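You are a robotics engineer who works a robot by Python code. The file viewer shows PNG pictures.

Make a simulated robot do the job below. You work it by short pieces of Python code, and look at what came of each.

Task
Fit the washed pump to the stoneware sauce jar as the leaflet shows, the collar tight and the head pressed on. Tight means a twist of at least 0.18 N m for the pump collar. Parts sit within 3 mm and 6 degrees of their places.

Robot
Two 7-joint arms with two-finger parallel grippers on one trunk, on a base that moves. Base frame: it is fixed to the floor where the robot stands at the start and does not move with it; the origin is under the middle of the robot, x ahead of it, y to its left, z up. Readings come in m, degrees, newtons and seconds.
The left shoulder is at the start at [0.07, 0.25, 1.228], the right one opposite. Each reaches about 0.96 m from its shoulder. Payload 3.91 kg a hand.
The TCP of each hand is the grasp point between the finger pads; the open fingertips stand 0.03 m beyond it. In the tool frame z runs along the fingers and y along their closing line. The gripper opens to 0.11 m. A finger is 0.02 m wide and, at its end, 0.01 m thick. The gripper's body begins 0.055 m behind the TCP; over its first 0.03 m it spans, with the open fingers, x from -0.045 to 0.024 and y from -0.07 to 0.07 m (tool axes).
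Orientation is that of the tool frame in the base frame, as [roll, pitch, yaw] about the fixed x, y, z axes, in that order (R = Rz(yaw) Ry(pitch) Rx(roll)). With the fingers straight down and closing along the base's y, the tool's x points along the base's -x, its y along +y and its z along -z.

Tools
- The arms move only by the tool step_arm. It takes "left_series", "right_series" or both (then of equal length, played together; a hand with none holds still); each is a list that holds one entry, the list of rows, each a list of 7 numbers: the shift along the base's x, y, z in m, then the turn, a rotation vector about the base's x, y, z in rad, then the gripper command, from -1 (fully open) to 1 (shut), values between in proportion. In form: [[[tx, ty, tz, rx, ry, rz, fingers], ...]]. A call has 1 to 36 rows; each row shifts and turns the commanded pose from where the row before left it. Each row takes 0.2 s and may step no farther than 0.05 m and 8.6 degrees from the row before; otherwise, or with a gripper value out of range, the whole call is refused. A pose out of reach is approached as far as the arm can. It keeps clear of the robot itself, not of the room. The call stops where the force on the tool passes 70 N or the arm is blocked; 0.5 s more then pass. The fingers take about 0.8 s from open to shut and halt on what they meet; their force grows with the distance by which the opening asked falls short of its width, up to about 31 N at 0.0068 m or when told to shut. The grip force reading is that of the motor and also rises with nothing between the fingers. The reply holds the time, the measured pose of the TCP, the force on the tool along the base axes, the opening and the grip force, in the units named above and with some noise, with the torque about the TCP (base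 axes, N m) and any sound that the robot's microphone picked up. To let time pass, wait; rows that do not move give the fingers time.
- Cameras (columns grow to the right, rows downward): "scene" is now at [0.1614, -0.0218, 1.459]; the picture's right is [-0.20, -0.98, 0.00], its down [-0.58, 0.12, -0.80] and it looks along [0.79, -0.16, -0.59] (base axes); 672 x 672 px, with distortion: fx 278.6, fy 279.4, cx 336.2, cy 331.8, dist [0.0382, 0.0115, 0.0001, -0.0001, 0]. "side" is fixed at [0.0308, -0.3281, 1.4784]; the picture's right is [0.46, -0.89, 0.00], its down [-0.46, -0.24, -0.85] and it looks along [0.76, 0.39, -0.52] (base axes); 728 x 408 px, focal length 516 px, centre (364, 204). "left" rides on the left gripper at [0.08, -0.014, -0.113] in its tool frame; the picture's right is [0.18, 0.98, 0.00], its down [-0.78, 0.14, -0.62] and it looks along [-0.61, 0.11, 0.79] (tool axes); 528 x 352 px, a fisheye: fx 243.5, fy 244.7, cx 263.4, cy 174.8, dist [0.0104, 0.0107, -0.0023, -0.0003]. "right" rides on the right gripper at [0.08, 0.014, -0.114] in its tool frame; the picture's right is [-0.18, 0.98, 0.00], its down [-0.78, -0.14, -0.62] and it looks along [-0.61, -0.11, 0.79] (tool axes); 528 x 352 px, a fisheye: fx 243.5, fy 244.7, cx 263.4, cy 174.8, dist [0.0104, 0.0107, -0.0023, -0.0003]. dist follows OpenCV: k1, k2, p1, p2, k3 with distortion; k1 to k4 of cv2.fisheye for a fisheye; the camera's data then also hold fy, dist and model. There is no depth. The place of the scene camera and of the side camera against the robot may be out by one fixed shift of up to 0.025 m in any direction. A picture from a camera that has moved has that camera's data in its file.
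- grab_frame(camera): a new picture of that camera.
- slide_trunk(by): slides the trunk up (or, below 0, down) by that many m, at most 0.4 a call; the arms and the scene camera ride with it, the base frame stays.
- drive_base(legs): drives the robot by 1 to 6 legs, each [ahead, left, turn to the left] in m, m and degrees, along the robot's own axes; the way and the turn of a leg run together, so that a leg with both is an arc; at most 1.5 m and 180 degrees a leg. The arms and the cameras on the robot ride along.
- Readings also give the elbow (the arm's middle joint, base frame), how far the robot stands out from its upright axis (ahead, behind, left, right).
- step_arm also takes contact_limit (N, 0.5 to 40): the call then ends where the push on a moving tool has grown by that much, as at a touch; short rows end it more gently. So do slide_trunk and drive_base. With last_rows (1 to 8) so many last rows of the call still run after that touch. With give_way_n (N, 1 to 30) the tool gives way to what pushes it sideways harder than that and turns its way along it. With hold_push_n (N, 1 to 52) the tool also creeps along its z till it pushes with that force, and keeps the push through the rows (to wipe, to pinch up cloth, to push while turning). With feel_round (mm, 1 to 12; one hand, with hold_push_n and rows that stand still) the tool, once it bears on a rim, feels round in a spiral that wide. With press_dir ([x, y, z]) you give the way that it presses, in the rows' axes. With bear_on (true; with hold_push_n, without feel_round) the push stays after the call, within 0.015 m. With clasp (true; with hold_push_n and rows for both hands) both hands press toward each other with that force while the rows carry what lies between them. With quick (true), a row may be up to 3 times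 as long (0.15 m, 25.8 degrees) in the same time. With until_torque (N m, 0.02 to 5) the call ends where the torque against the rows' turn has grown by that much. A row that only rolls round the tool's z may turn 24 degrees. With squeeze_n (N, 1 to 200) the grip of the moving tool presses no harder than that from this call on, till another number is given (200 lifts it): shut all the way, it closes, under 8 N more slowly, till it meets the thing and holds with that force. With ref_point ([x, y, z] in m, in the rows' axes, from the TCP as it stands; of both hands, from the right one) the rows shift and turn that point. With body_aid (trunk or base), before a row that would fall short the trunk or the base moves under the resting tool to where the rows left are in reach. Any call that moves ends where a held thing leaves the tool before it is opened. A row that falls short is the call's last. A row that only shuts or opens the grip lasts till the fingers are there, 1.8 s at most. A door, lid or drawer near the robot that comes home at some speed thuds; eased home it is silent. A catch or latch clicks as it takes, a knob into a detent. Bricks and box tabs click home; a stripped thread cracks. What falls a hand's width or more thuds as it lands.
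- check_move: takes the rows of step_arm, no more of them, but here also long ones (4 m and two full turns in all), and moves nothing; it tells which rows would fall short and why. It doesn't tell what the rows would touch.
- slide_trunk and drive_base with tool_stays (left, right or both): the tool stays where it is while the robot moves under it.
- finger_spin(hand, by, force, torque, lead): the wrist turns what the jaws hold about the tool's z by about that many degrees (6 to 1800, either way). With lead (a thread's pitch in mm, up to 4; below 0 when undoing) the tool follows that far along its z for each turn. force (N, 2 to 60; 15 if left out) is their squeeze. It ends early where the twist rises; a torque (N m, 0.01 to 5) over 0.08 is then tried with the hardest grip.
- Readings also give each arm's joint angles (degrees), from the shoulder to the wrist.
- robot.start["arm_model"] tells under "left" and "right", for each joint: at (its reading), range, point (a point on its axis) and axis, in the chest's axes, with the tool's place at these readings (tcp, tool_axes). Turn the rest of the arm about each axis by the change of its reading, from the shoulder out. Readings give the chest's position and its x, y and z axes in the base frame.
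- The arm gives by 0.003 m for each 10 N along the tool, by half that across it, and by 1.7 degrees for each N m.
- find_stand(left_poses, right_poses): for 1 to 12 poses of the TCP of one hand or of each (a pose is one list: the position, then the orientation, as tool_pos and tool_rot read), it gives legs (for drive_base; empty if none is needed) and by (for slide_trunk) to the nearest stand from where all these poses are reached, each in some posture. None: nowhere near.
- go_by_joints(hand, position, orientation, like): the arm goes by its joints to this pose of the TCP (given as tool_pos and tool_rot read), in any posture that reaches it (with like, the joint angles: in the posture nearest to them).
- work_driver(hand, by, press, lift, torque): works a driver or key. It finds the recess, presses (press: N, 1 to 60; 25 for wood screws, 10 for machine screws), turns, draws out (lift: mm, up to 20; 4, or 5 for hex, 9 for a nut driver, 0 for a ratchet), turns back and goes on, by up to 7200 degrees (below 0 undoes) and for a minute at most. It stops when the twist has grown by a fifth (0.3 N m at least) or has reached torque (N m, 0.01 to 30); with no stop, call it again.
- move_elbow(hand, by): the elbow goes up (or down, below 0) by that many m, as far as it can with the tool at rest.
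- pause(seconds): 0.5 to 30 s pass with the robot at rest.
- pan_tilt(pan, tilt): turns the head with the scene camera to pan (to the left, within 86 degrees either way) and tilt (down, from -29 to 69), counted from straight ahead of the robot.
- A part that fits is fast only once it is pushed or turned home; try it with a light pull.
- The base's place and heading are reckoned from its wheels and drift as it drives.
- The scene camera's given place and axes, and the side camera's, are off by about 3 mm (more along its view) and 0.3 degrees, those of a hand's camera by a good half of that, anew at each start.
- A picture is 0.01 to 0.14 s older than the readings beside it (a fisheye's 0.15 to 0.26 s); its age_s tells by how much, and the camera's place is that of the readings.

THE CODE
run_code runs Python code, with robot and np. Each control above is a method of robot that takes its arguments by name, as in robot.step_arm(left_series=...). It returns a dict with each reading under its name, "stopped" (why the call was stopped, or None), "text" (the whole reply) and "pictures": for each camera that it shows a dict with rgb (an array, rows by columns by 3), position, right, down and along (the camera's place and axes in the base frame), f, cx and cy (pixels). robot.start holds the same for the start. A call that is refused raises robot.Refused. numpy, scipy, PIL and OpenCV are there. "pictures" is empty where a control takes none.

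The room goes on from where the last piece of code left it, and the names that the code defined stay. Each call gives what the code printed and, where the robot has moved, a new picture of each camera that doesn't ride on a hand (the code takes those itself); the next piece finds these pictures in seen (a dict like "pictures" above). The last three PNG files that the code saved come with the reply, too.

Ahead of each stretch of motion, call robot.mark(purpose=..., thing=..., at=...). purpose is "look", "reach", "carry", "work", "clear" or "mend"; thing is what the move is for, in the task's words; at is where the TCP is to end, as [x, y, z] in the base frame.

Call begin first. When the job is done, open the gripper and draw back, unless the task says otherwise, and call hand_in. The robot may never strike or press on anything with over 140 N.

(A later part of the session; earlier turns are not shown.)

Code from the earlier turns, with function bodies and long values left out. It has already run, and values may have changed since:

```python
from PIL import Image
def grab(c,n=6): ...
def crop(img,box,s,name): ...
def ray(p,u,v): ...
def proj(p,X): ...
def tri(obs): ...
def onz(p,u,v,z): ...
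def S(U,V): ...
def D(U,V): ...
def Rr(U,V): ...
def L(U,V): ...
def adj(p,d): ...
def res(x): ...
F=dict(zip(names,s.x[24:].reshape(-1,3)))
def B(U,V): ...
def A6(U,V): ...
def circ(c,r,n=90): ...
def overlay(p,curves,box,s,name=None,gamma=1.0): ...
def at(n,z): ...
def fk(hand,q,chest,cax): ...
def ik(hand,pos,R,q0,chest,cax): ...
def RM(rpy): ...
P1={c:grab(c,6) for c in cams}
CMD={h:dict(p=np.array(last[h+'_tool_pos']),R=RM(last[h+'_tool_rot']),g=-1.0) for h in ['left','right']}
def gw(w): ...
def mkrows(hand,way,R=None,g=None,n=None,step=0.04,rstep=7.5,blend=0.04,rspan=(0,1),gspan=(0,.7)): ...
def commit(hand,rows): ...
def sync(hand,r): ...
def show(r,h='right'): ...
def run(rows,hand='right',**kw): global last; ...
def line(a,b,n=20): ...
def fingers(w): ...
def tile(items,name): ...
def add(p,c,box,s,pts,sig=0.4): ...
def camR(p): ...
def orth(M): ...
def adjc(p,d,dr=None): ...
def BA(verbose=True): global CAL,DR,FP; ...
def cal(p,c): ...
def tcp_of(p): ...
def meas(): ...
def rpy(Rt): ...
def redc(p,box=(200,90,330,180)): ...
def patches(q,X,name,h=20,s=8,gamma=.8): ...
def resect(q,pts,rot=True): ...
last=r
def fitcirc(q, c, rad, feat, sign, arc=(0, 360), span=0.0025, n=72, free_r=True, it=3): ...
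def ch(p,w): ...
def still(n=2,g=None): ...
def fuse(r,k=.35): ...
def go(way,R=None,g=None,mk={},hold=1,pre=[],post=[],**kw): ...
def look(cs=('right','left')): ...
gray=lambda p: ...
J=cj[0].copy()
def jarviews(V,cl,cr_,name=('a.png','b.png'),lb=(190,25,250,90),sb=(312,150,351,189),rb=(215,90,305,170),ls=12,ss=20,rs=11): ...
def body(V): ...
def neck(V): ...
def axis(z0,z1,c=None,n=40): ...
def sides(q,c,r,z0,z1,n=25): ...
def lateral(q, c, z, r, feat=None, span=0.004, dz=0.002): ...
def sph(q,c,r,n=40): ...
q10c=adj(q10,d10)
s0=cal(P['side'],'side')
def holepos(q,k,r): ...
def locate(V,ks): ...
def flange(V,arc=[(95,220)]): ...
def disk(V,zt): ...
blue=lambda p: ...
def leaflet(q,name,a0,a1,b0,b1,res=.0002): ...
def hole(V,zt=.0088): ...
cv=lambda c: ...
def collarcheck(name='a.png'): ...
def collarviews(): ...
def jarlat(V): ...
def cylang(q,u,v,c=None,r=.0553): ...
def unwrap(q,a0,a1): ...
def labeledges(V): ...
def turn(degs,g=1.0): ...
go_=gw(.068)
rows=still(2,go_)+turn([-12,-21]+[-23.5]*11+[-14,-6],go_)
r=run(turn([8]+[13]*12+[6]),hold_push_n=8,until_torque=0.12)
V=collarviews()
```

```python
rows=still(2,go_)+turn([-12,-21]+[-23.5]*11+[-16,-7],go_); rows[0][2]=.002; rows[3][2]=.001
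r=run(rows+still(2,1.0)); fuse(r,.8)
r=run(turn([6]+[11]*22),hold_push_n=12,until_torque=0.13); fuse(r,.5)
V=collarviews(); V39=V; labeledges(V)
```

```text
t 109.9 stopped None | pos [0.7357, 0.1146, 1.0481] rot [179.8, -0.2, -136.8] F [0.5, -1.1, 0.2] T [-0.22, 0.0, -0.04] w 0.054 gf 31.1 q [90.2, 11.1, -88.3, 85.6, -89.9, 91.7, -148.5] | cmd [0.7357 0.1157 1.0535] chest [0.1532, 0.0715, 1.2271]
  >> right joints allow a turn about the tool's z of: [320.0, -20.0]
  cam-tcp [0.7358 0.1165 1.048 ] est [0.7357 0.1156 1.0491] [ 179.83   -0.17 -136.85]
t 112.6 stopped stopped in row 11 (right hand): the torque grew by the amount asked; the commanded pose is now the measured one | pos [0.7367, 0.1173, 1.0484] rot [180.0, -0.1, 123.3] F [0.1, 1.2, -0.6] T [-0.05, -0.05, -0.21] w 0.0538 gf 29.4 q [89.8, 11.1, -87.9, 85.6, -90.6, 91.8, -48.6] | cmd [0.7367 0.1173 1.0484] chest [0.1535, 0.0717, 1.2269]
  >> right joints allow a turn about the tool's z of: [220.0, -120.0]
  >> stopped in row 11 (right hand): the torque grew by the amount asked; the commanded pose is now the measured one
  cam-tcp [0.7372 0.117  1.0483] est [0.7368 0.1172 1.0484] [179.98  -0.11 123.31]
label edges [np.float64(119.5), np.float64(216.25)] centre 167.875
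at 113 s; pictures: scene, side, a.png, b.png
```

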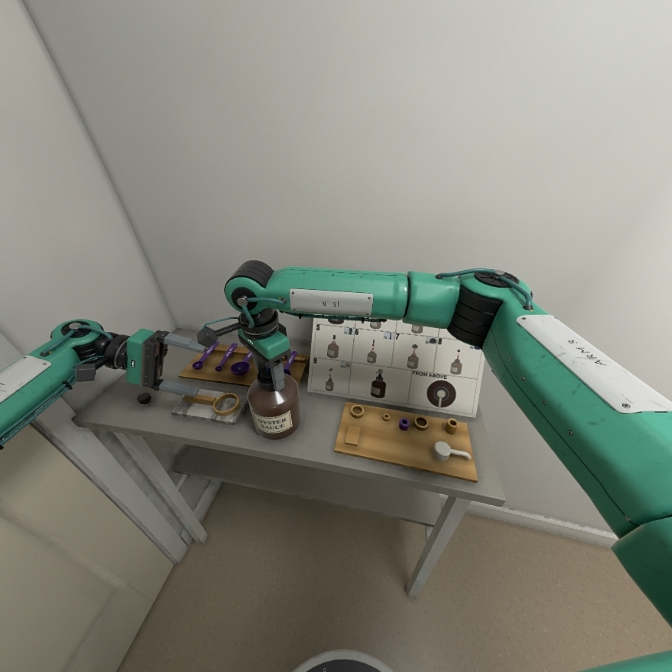

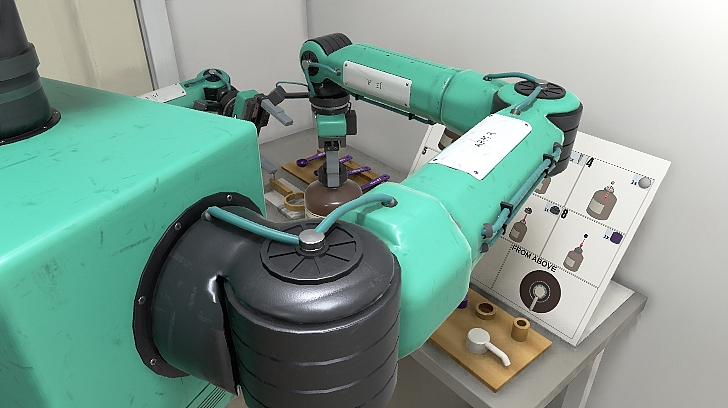

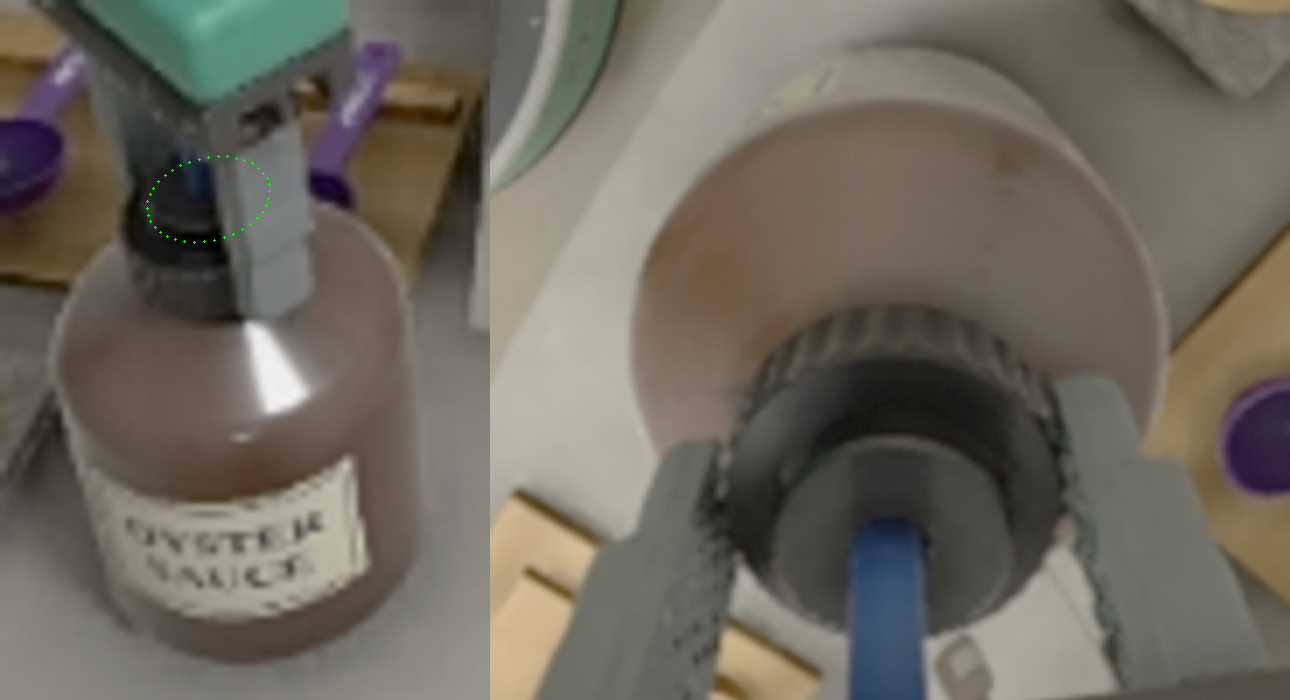

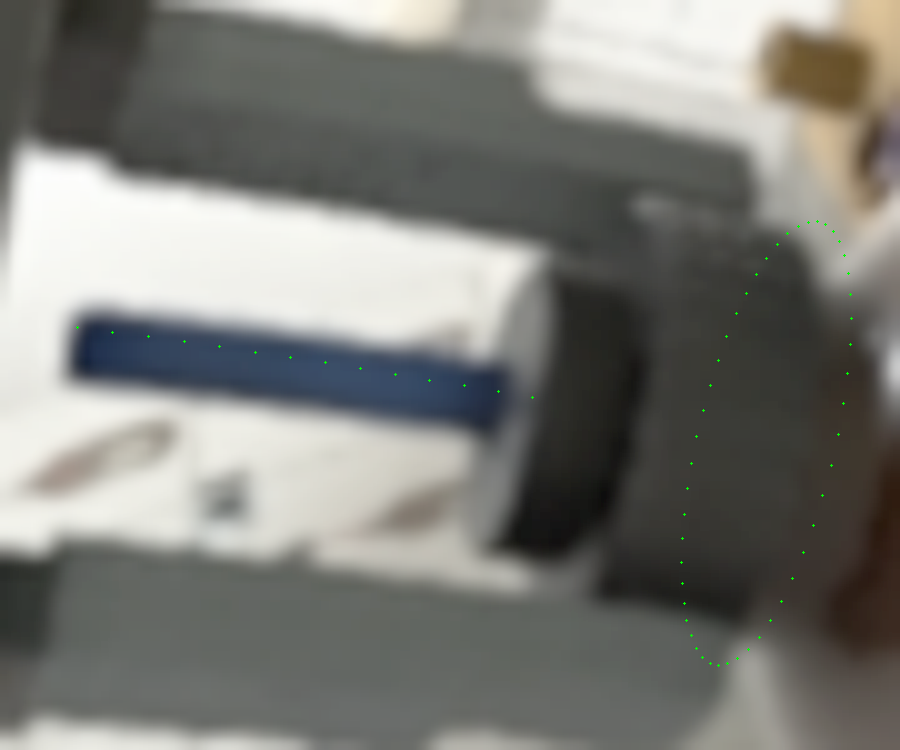

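```python
r=run(turn([.5,1,1.2,1.2,1.2,1.0]),hold_push_n=8,until_torque=0.65); fuse(r,.5)
V=collarviews(); V40=V; labeledges(V)
```

```text
t 115.2 stopped None | pos [0.7364, 0.1175, 1.0482] rot [179.6, -0.1, 119.0] F [3.4, 1.4, 7.8] T [-0.07, 0.1, 0.57] w 0.0536 gf 28.8 q [89.7, 11.1, -87.9, 85.7, -90.8, 91.6, -44.2] | cmd [0.7364 0.1175 1.0482] chest [0.1527, 0.0717, 1.2272]
  >> right joints allow a turn about the tool's z of: [210.0, -120.0]
  cam-tcp [0.7363 0.1173 1.0482] est [0.7364 0.1174 1.0482] [179.63  -0.08 118.98]
label edges [np.float64(121.5), np.float64(216.0)] centre 168.75
at 115 s; pictures: scene, side, a.png, b.png
```

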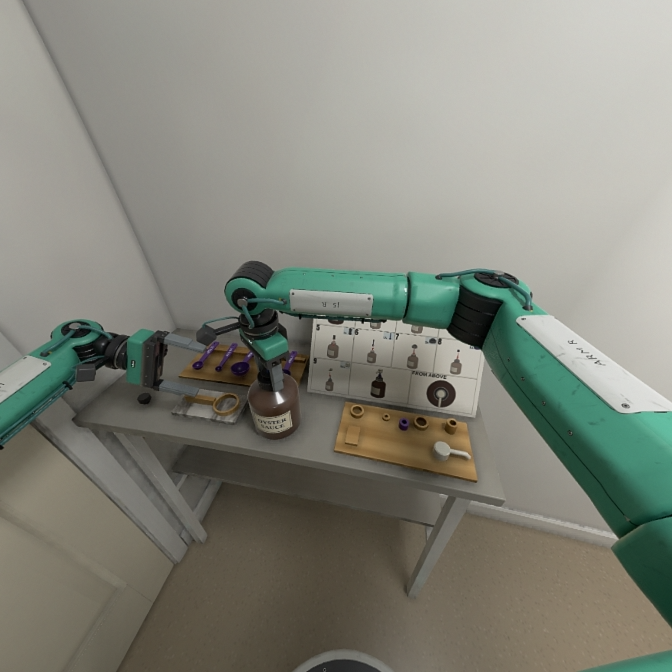

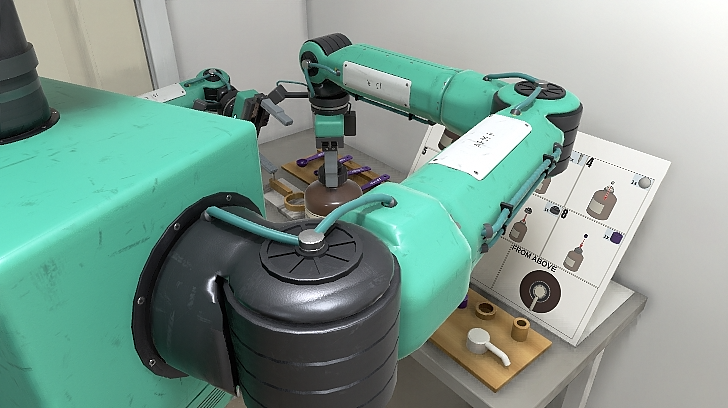

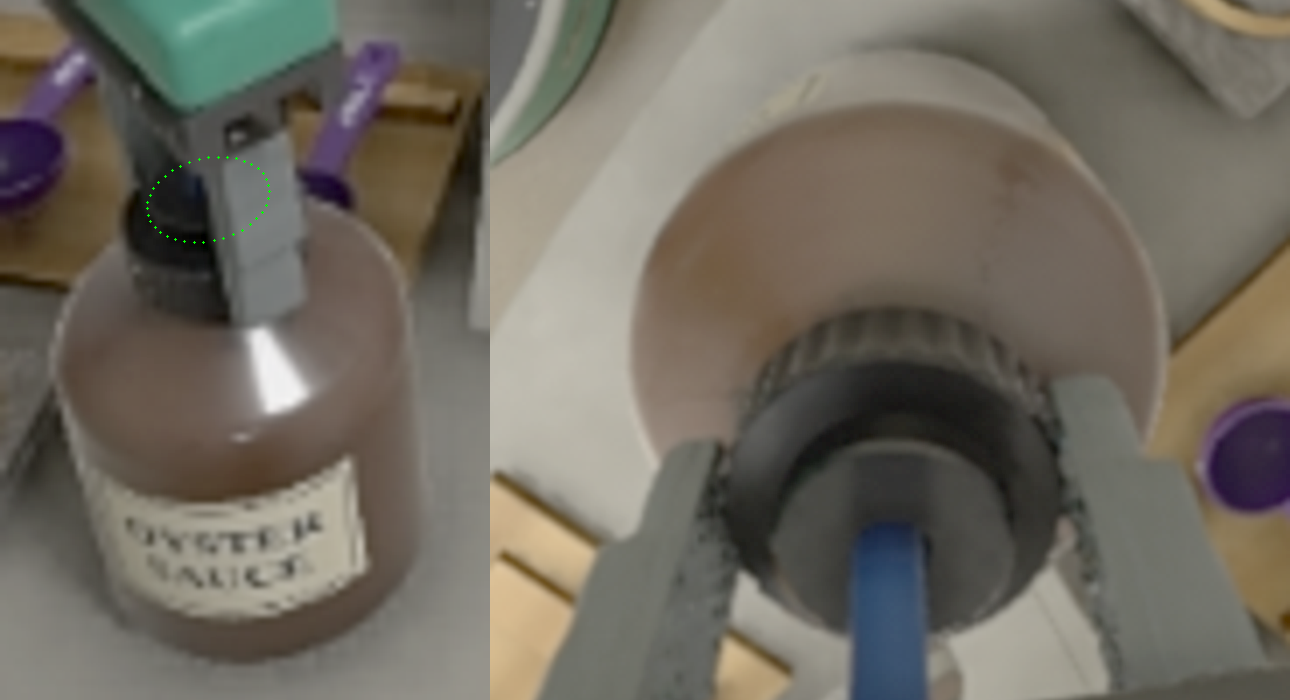

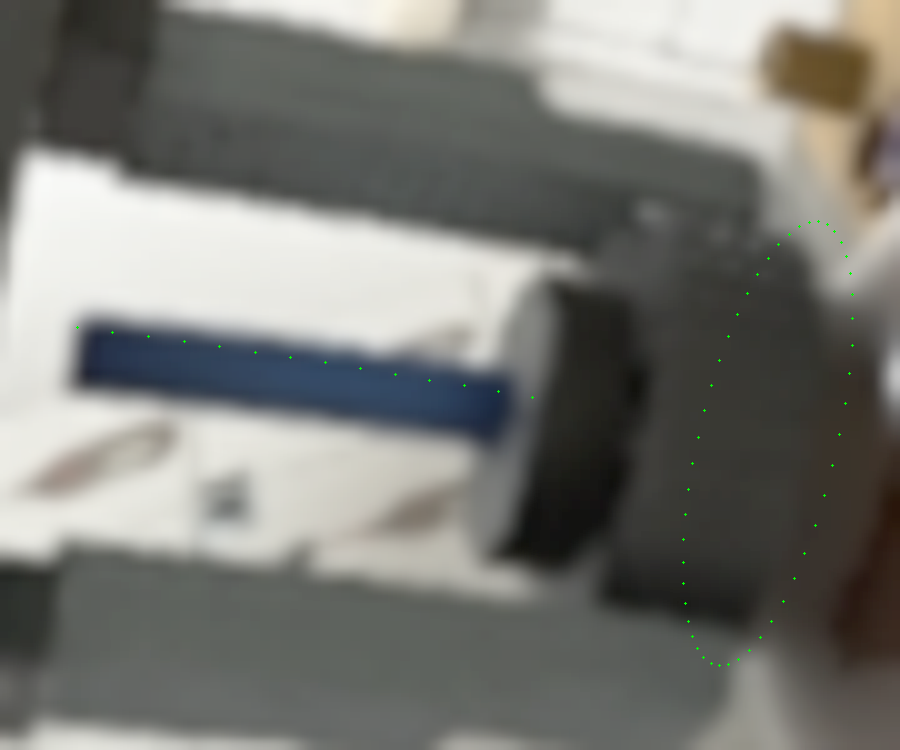

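```python
robot.mark(purpose='clear',thing='pump collar',at=[.7364,.1174,1.14])
r=run([[0,0,.002,0,0,0,go_],[0,0,.003,0,0,0,go_]]); sync('right',r); fuse(r,.5)
p0=CMD['right']['p'].copy(); Sl=F['sleeve']; RS=RM([180,0,115])
robot.mark(purpose='reach',thing='purple sleeve of the pump',at=[Sl[0],Sl[1],.928])
go([[p0[0],p0[1],1.155],[Sl[0]+.02,Sl[1]+.07,1.10],[Sl[0]+.0007,Sl[1]+.001,1.02],[Sl[0]+.0007,Sl[1]+.001,.944]],RS,gw(.034),mk=dict(blend=.025,gspan=(.35,.8)),hold=2)
V=look(); V41=V; q=V['right']
d=locate(V,['sleeve','head'])
cs=fitcirc(q,Sl,.0055,ch(q,[0,0,1]),1,span=.003); print(cs,V['R'].T@(cs[0]-V['t']))
overlay(q,[circ(cs[0],cs[1],20),circ(cs[0],.011,30)],(190,70,330,180),6,'a.png')
sc=cal(grab('scene'),'scene'); sd=cal(grab('side'),'side'); V['scene']=sc; V['side']=sd
for qq in (V['left'],sc,sd): print([lateral(qq,J+[.002,0,0],z,.0047,feat=ch(qq,[1,0,0]),dz=.003,span=.004)[:2] for z in (1.05,1.065,1.075,1.085)],lateral(qq,J+[.002,0,0],1.022,.027,dz=.002)[:2],lateral(qq,J+[.002,0,0],.96,.055,dz=.004)[:2])
a=overlay(V['left'],[axis(1.04,1.092,n=14)],(160,25,250,90),9,gamma=.7); b=overlay(sc,[axis(1.04,1.092,n=14)],(240,340,305,405),9,gamma=.7)
Image.fromarray(np.hstack([a,b])).save('b.png')
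```

```text
t 115.9 stopped None | pos [0.7367, 0.1157, 1.0474] rot [179.7, 0.0, 117.8] F [-0.3, -0.4, 1.1] T [0.04, 0.04, 0.0] w 0.0676 gf 0.0 q [89.9, 11.1, -87.9, 85.8, -90.7, 91.8, -43.0] | cmd [0.7364 0.1174 1.0532] chest [0.1531, 0.0716, 1.2271]
  >> right joints allow a turn about the tool's z of: [210.0, -120.0]
  cam-tcp [0.7354 0.1159 1.0483] est [0.7364 0.1157 1.0476] [179.72  -0.01 117.8 ]
t 120.1 stopped None | pos [0.6535, -0.1656, 0.9463] rot [-179.8, -0.1, 114.6] F [-0.4, 0.6, -0.3] T [0.02, 0.0, -0.01] w 0.034 gf 0.0 q [78.0, 53.1, -89.4, 116.1, -100.4, 85.1, -51.0] | cmd [ 0.655 -0.168  0.944] chest [0.1516, 0.0699, 1.2267]
  >> right joints allow a turn about the tool's z of: [220.0, -120.0]
  cam-tcp [ 0.6532 -0.1674  0.9474] est [ 0.6544 -0.1675  0.945 ] [-179.93   -0.03  114.85]
sleeve [1.1 1.3 0. ]
head [2.9 2.4 0. ]
d [-0.0015  0.0006  0.0035] [ 0.1  0.2 -0.1 -0.3  0.  -0.  -0.1] tcp [ 0.6529 -0.1669  0.9485]
(array([ 0.6553, -0.1677,  0.908 ]), np.float64(0.00566), 7e-05) [-0.0006  0.0008  0.037 ]
[(np.float64(-0.13), np.float64(8.9)), (np.float64(0.23), np.float64(8.9)), (np.float64(0.41), np.float64(8.8)), (np.float64(0.53), np.float64(8.7))] (np.float64(1.0), np.float64(52.8)) (np.float64(1.57), np.float64(108.2))
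[(np.float64(1.36), np.float64(13.3)), (np.float64(0.58), np.float64(9.2)), (np.float64(0.2), np.float64(9.7)), (np.float64(0.08), np.float64(9.5))] (np.float64(0.5), np.float64(53.1)) (np.float64(1.89), np.float64(108.3))
[(np.float64(-0.69), np.float64(10.6)), (np.float64(0.15), np.float64(10.3)), (np.float64(0.06), np.float64(10.2)), (np.float64(0.09), np.float64(9.5))] (np.float64(-0.08), np.float64(51.8)) (np.float64(-1.02), np.float64(108.7))
at 120 s; pictures: scene, side, a.png, b.png
```

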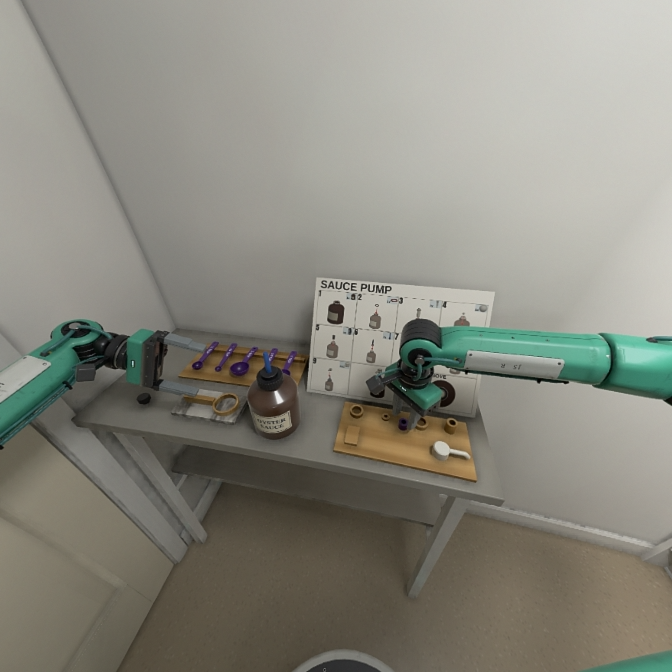

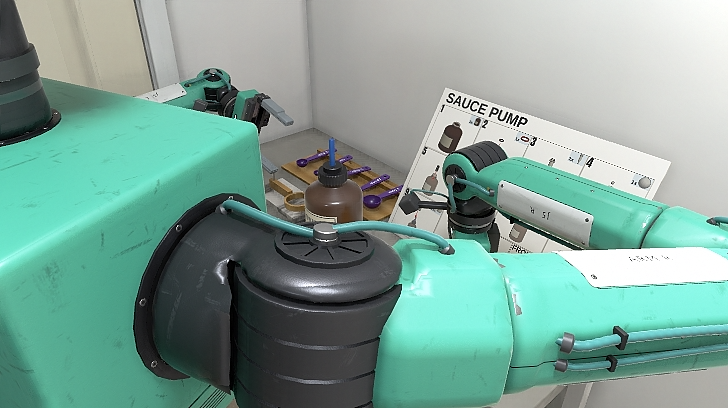

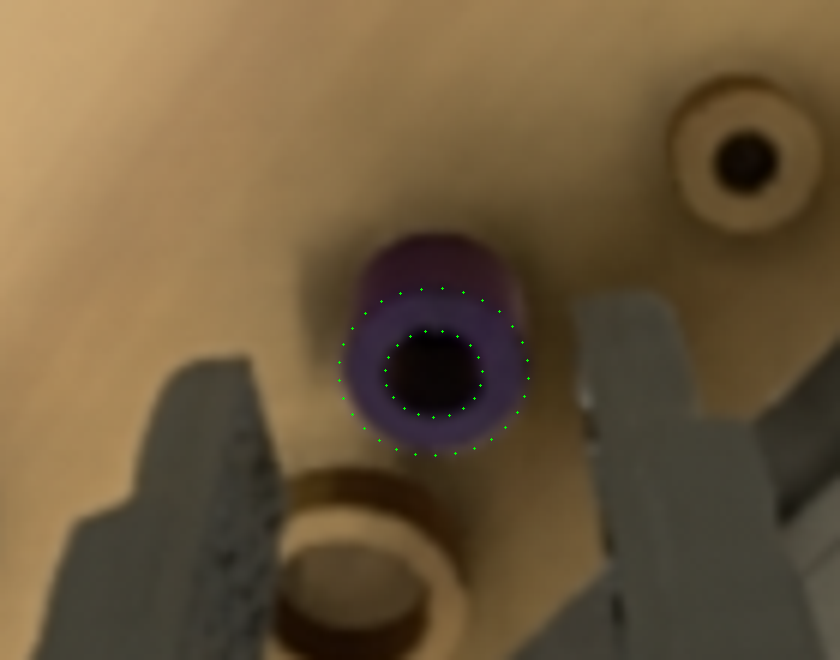

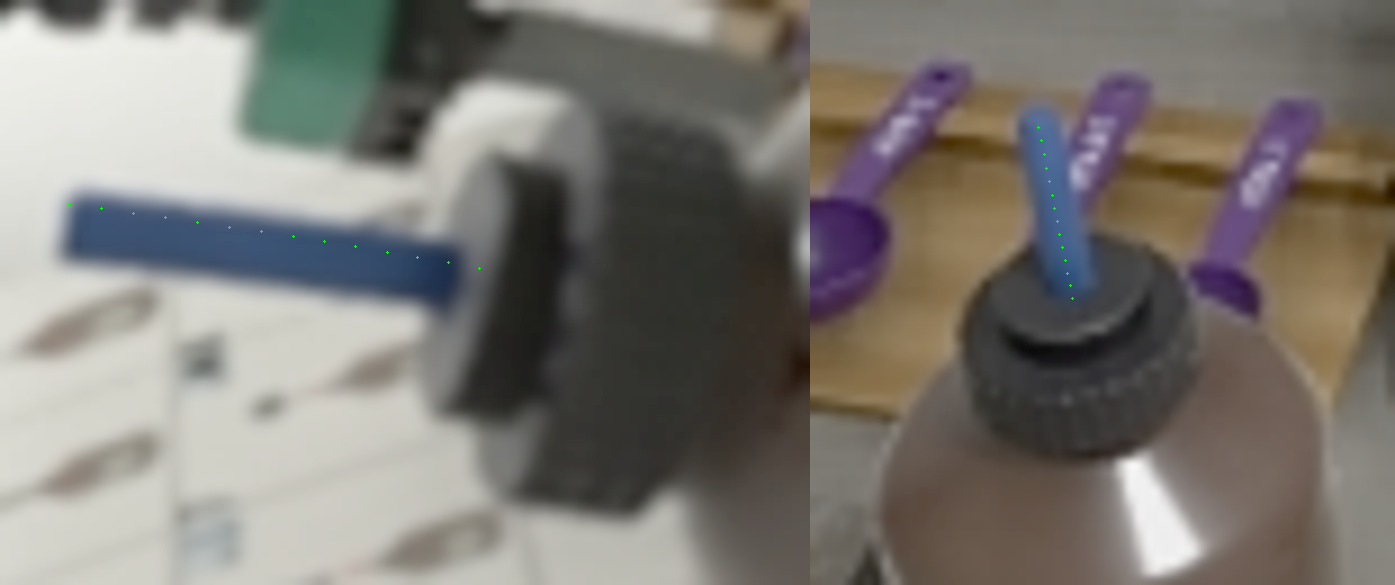

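```python
JS=np.array([.7373,.1164,1.0922])
CMD['right']['p']=np.array([.6536,-.1670,.9470])
tg=CMD['right']['p']+V['R']@[-.0014,.0008,.0185]
go([tg],RS,mk=dict(step=.012),hold=1,post=still(3,1.0),squeeze_n=12)
V=look(); V42=V; q=V['right']
d=locate(V,['sleeve','head'])
cs=fitcirc(q,V['t']+V['R']@[0,0,.0205],.0055,ch(q,[0,0,1]),1,span=.003); print(cs,V['R'].T@(cs[0]-V['t']))
overlay(q,[circ(cs[0],cs[1],20),circ(cs[0],.0105,30)],(215,100,305,180),7,'a.png',gamma=.6);
```

```text
t 122.2 stopped None | pos [0.655, -0.1685, 0.9284] rot [-179.9, -0.1, 115.0] F [-0.7, 0.0, -0.6] T [-0.03, 0.03, 0.02] w 0.0208 gf 11.8 q [77.1, 52.9, -91.3, 115.1, -102.1, 82.8, -51.8] | cmd [ 0.6549 -0.1679  0.9285] chest [0.1516, 0.0699, 1.2268]
  >> right joints allow a turn about the tool's z of: [230.0, -120.0]
  cam-tcp [ 0.6552 -0.1682  0.9285] est [ 0.655  -0.1681  0.9285] [-179.97   -0.03  114.99]
sleeve [1.2 0.3 0. ]
head [-0.   0.2  0. ]
d [-0.0009 -0.0015 -0.0017] [-0.3 -0.9  0.4  1.  -0.1  0.1  0.3] tcp [ 0.6541 -0.1696  0.9268]
(array([ 0.6555, -0.1688,  0.908 ]), np.float64(0.00574), 5e-05) [-0.0008  0.0002  0.0205]
at 122 s; pictures: scene, side, a.png
```

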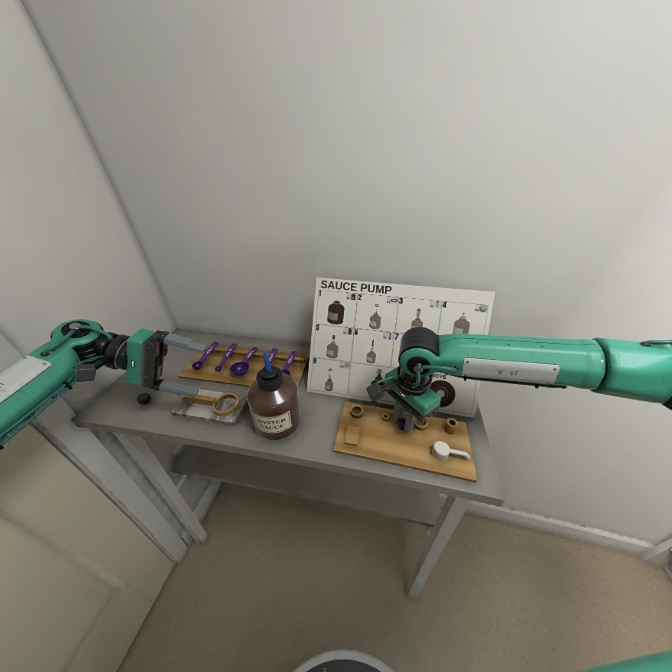

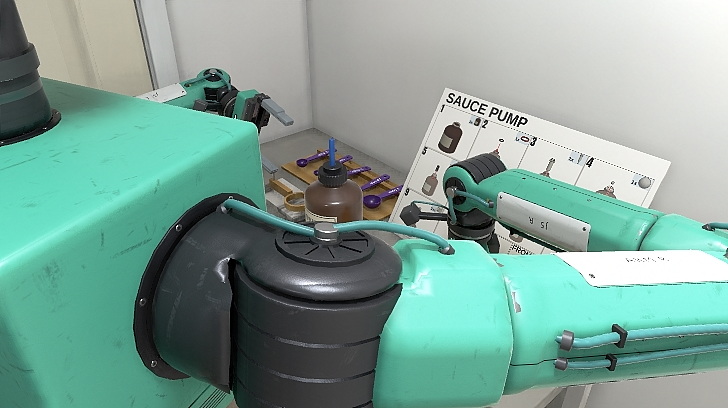

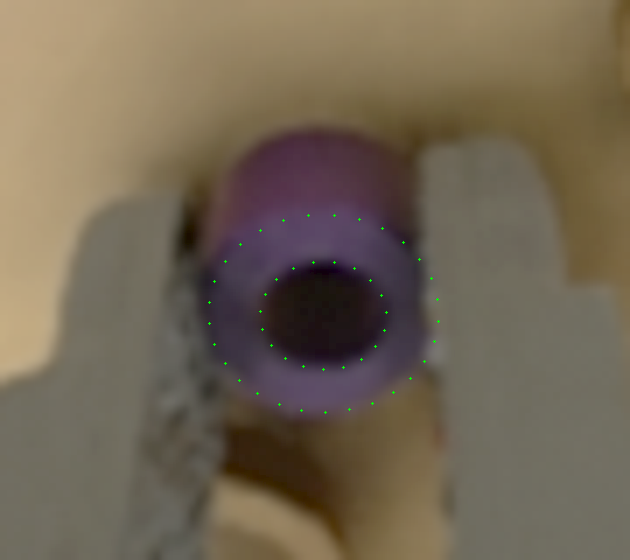

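```python
p0=CMD['right']['p'].copy(); RS2=RM([180,0,185]); tg=np.array([JS[0]-.0005,JS[1],1.1365])
robot.mark(purpose='carry',thing='purple sleeve of the pump',at=[JS[0],JS[1],1.081])
go([[p0[0],p0[1],1.02],[p0[0]+.035,p0[1]+.14,1.165],[tg[0],tg[1],1.165],tg],RS2,mk=dict(blend=.035,rspan=(.15,.85)),hold=2)
def stemcheck(zo,ro,feat=[0,1,0],zs=(1.078,1.086),sp=.004):
    V=look(); V['scene']=cal(grab('scene'),'scene'); V['side']=cal(grab('side'),'side'); zc=V['t'][2]
    for k in ('left','scene','side','right'):
        qq=V[k]; a=[lateral(qq,JS,zc-z,ro,feat=ch(qq,feat),dz=.0007,span=sp) for z in zo]
        print(k,a[0][2],'part',[(float(x[0]),float(x[1])) for x in a],'stem',[tuple(map(float,lateral(qq,JS,z,.0047,feat=ch(qq,[1,0,-.6]),dz=.002,span=.003)[:2])) for z in zs])
    cv=[axis(1.06,1.124,JS,n=17)]
    a=overlay(V['left'],cv,(130,20,200,75),10,gamma=.7); b=overlay(V['scene'],cv,(245,330,290,385),10,gamma=.7); c=overlay(V['side'],cv,(310,112,355,167),10,gamma=.7)
    Image.fromarray(np.hstack([a,b,c])).save('b.png'); overlay(V['right'],cv,(215,80,305,180),7,'a.png',gamma=.65); return V
V=stemcheck((.033,.0355),.0105); V43=V
```

```text
t 126.5 stopped None | pos [0.7367, 0.1167, 1.1343] rot [-180.0, -0.2, -175.1] F [-0.1, -0.9, -0.2] T [0.02, 0.01, 0.01] w 0.0207 gf 12.1 q [95.2, 10.2, -82.2, 83.6, -86.0, 99.2, -110.8] | cmd [0.7368 0.1164 1.1365] chest [0.154, 0.0723, 1.2284]
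  >> right joints allow a turn about the tool's z of: [280.0, -60.0]
  cam-tcp [0.7374 0.1158 1.1351] est [0.7369 0.1163 1.1359] [-179.97   -0.07 -175.03]
left [1.   0.01] part [(-0.04, 20.6), (-0.0, 20.6)] stem [(-0.18, 8.7), (0.04, 8.7)]
scene [-0.13  0.99] part [(0.22, 21.7), (-0.04, 21.6)] stem [(-0.54, 10.0), (-0.2, 8.9)]
side [-0.52  0.85] part [(-0.19, 22.6), (0.78, 20.9)] stem [(0.1, 9.9), (0.04, 9.4)]
right [0.12 0.99] part [(-2.26, 23.8), (-2.1, 24.1)] stem [(-1.46, 9.9), (0.7, 13.1)]
at 127 s; pictures: scene, side, b.png, a.png
```

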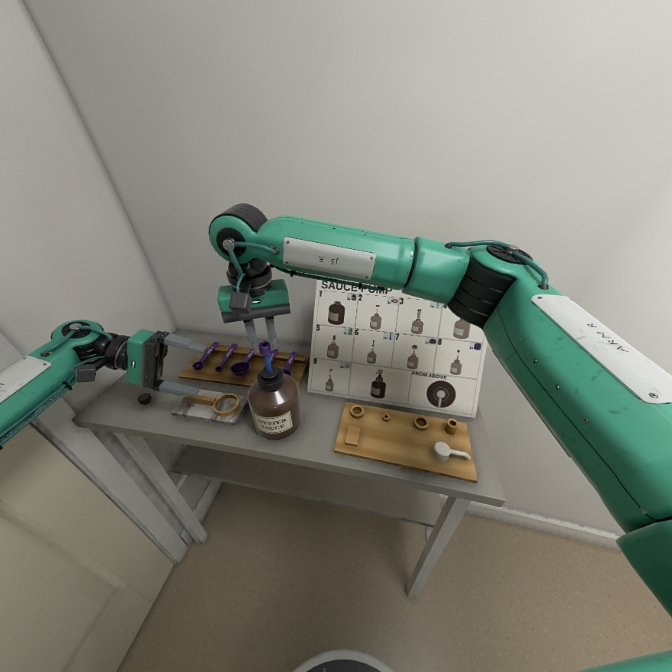

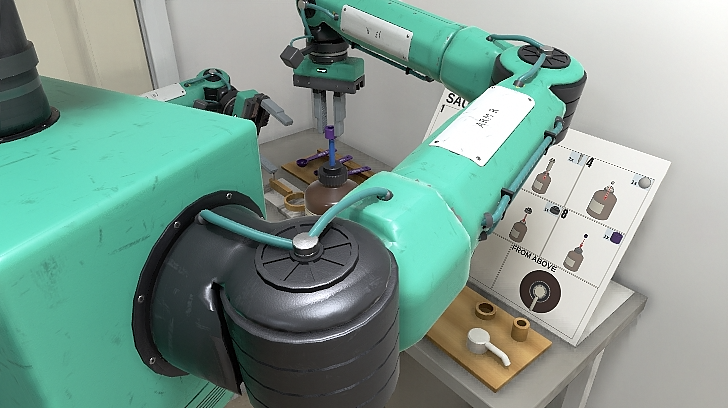

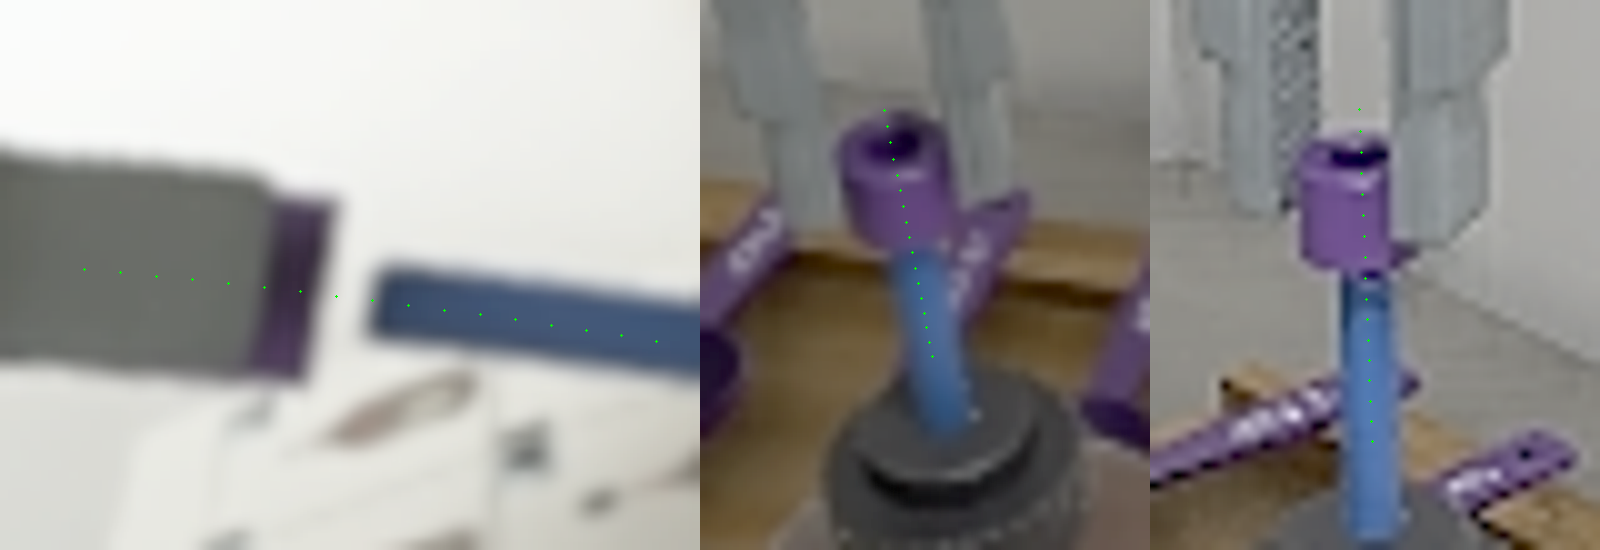

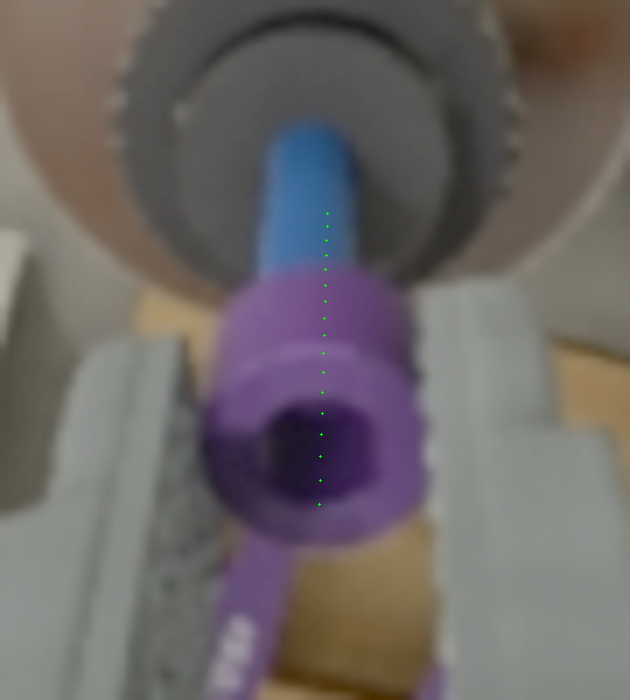

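```python
rows=[[0,-.0002,-.0012,0,0,0,1]]*2+[[0,0,-.0014,0,0,0,1]]*4+[[-.00006,0,-.0045,0,0,0,1]]*9+[[0,0,-.002,0,0,0,1]]+[[0,0,-.001,0,0,0,1]]*7+still(1)
r=run(rows,contact_limit=3.0); fuse(r,.5)
V=look(); V44=V
jarviews(V,[],[],lb=(160,25,240,90),sb=(310,125,355,185),rb=(205,80,315,200),ls=9,ss=10,rs=6)
```

```text
t 131.6 stopped stopped in row 23 (right hand): the force on the tool changed by as much as was asked; the commanded pose now lies on the row's line, as far along as the tool got | pos [0.7379, 0.1153, 1.0805] rot [-179.8, -0.3, -175.2] F [-0.8, -0.5, 0.1] T [-0.02, 0.02, -0.07] w 0.0207 gf 11.9 q [91.1, 10.8, -84.9, 85.0, -89.4, 95.4, -110.4] | cmd [0.7379 0.1153 1.0805] chest [0.1539, 0.0721, 1.2284]
  >> right joints allow a turn about the tool's z of: [280.0, -60.0]
  >> stopped in row 23 (right hand): the force on the tool changed by as much as was asked; the commanded pose now lies on the row's line, as far along as the tool got
  cam-tcp [0.7366 0.1165 1.0805] est [0.7376 0.1156 1.0805] [-179.8    -0.29 -175.2 ]
at 132 s; pictures: scene, side, b.png, a.png
```

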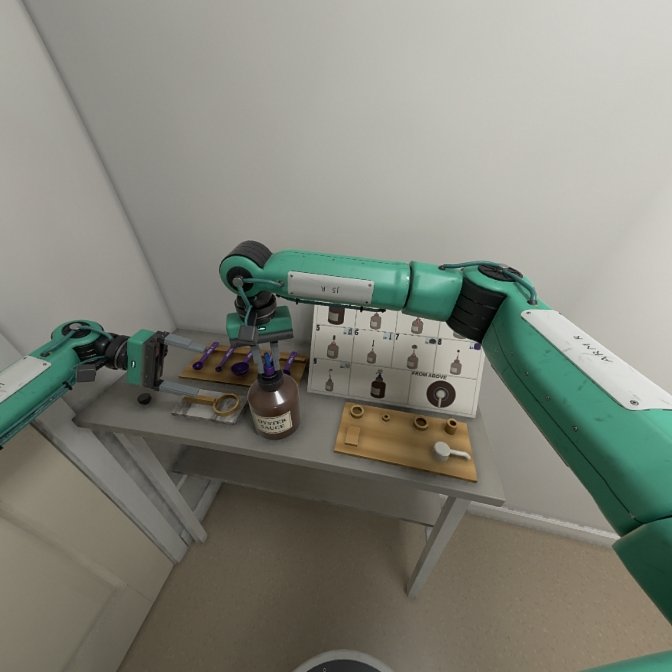

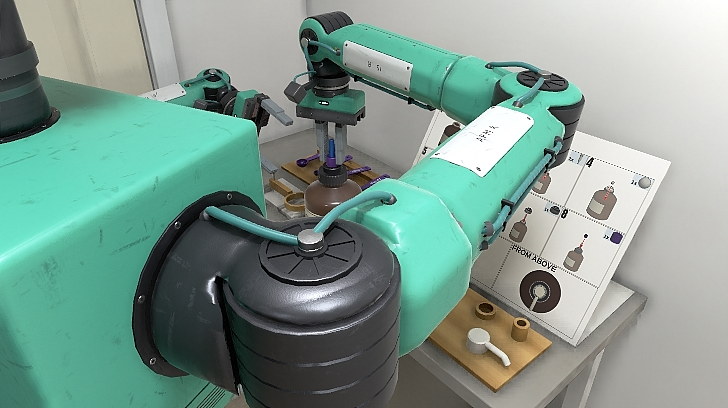

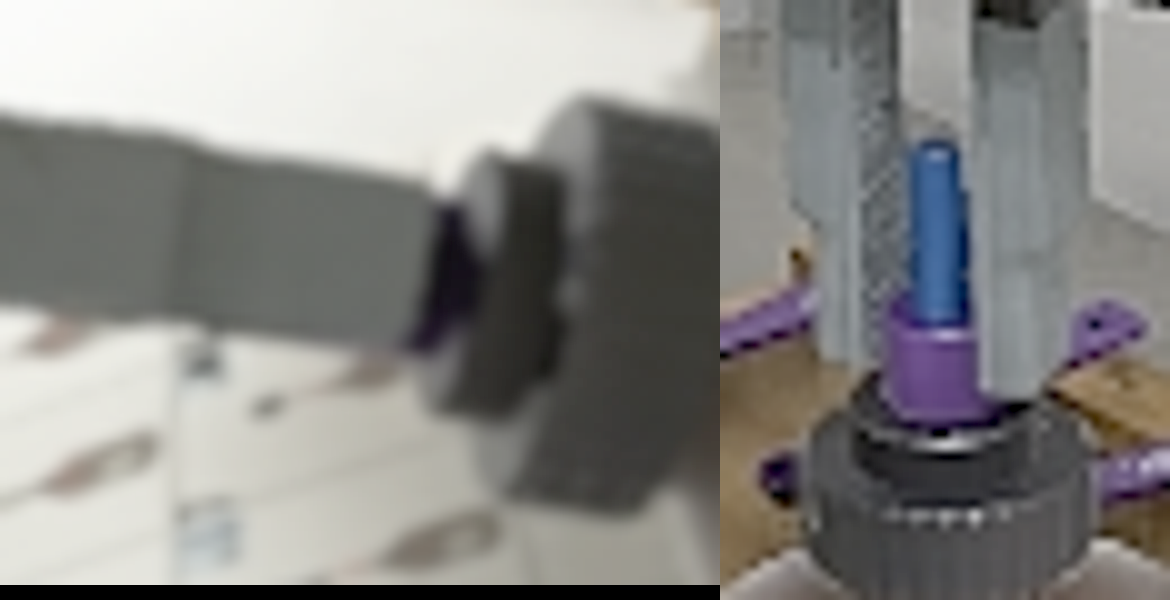

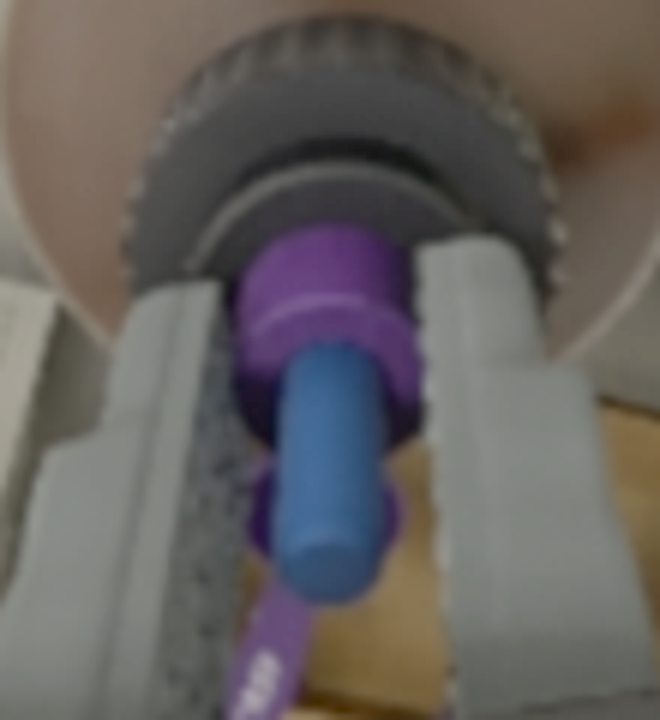

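```python
Hd=F['head']
X,e=tri([(q10c,570/2.5-.5,74/2.5-.5),(adjc(P1['right'],CAL['right']),190+118/5-.5,159/5-.5),(s0,*D(947,806))]); print(X,e,np.degrees(np.arctan2(*(X-Hd)[1::-1]))%360)
for U,Vv in [(650,62),(620,67),(590,71)]:
    X=onz(q10c,U/2.5-.5,Vv/2.5-.5,.907); print(X,np.degrees(np.arctan2(*(X-Hd)[1::-1]))%360)
J0=J.copy(); J=np.array([.7373,.1165,J[2]])
labeledges(V41); labeledges(V43)
Image.fromarray(np.vstack([unwrap(V43['left'],90,250),unwrap(V43['scene'],90,250),unwrap(V41['right'],90,250)])).resize((1280,600)).save('a.png')
for yaw in (222,230,240):
    qj,e=ik('right',np.array([Hd[0],Hd[1],.928]),RM([180,0,yaw]),np.array([80,60,-90,122,-100,85,-150.]),np.array(last['chest position']),last['chest axes']); print(yaw,qj.round(),round(e,2))
```

```text
[ 0.5557 -0.2702  0.8997] [0.0001, 0.0002, 0.0003] 246.83815460591416
[ 0.5707 -0.2385  0.907 ] 250.76786461657406
[ 0.5656 -0.2501  0.907 ] 248.85785174644397
[ 0.5597 -0.2615  0.907 ] 247.16979734450618
label edges [np.float64(125.0), np.float64(216.25)] centre 170.625
label edges [np.float64(124.75), np.float64(216.5)] centre 170.625
222 [  76.   66.  -94.  128. -105.   80. -159.] 0.0
230 [  76.   66.  -94.  128. -105.   80. -167.] 0.0
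240 [ 119.   53. -147.  128.  -96.   54. -172.] 0.02
at 132 s; pictures: a.png
```

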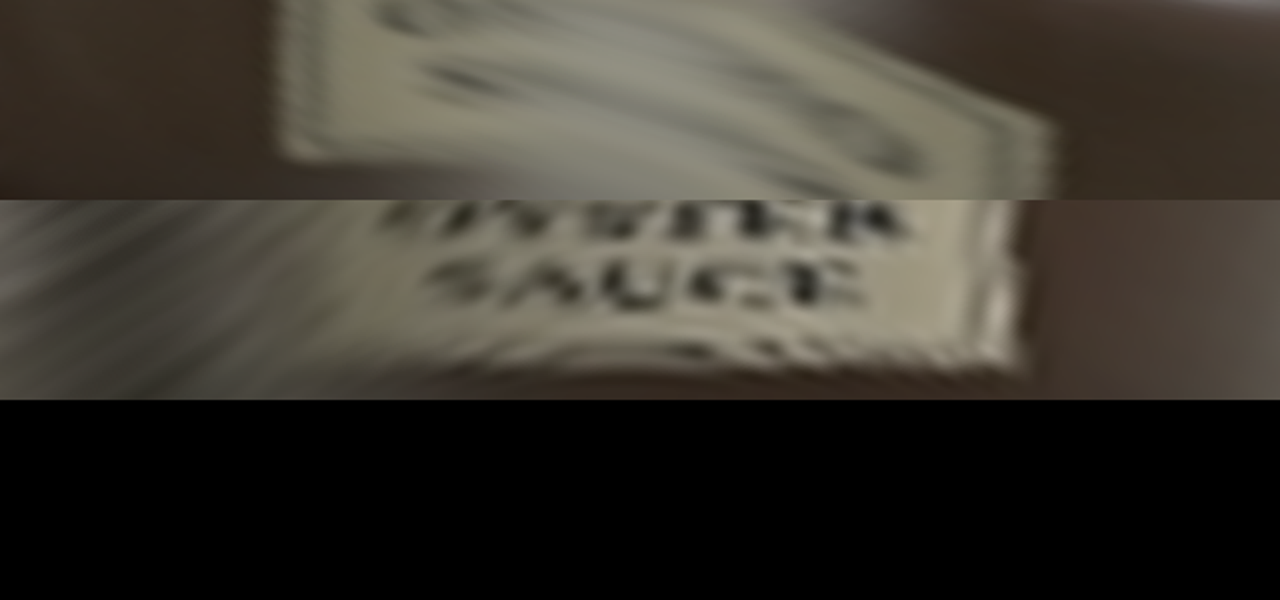

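```python
p0=CMD['right']['p'].copy()
robot.mark(purpose='clear',thing='purple sleeve of the pump',at=list(p0))
run(still(1,gw(.027))+still(1,gw(.034)))
RH=RM([180,0,225])
robot.mark(purpose='reach',thing='pump head',at=[Hd[0],Hd[1],.926])
go([[p0[0],p0[1],1.155],[Hd[0]+.03,Hd[1]+.07,1.08],[Hd[0]+.001,Hd[1]+.0015,1.0],[Hd[0]+.001,Hd[1]+.0015,.926]],RH,gw(.048),mk=dict(blend=.025,gspan=(.1,.6),rspan=(.15,.85)),hold=2)
V=look(); V45=V; q=V['right']
def headfit(V,zt):
    q=V['right']; y=rpy(V['R'])[2]; c=fitcirc(q,V['t']+V['R']@[0,0,zt],.016,ch(q,[-.4,0,1]),-1,arc=[(y+80,y+280)],span=.003); print('head',c,V['R'].T@(c[0]-V['t'])); return c
c=headfit(V,V['t'][2]-.9115)
overlay(q,[circ(c[0],c[1],40),circ([c[0][0],c[0][1],.890],c[1],40)],(190,20,330,190),6,'a.png',gamma=.9);
```

```text
t 132.4 stopped None | pos [0.7377, 0.1156, 1.0804] rot [-179.8, -0.4, -175.3] F [0.9, -0.2, 0.5] T [-0.02, 0.04, 0.01] w 0.0338 gf 0.2 q [91.2, 10.7, -84.9, 84.9, -89.3, 95.6, -110.4] | cmd [0.7376 0.1156 1.0805] chest [0.154, 0.0723, 1.2284]
  >> right joints allow a turn about the tool's z of: [280.0, -60.0]
t 136.3 stopped None | pos [0.5777, -0.2196, 0.9255] rot [179.7, 0.1, -135.4] F [0.7, -0.3, -0.1] T [0.04, -0.03, 0.03] w 0.0473 gf 0.0 q [72.2, 66.0, -89.5, 127.8, -105.5, 81.7, -161.8] | cmd [ 0.5783 -0.2184  0.926 ] chest [0.1524, 0.0695, 1.2296]
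  >> right joints allow a turn about the tool's z of: [340.0, -10.0]
  cam-tcp [ 0.5768 -0.219   0.9269] est [ 0.5779 -0.2187  0.9261] [ 179.91    0.03 -135.12]
head (array([ 0.58  , -0.2181,  0.9115]), np.float64(0.01578), 0.00017) [-0.0019 -0.0011  0.0146]
at 136 s; pictures: scene, side, a.png
```

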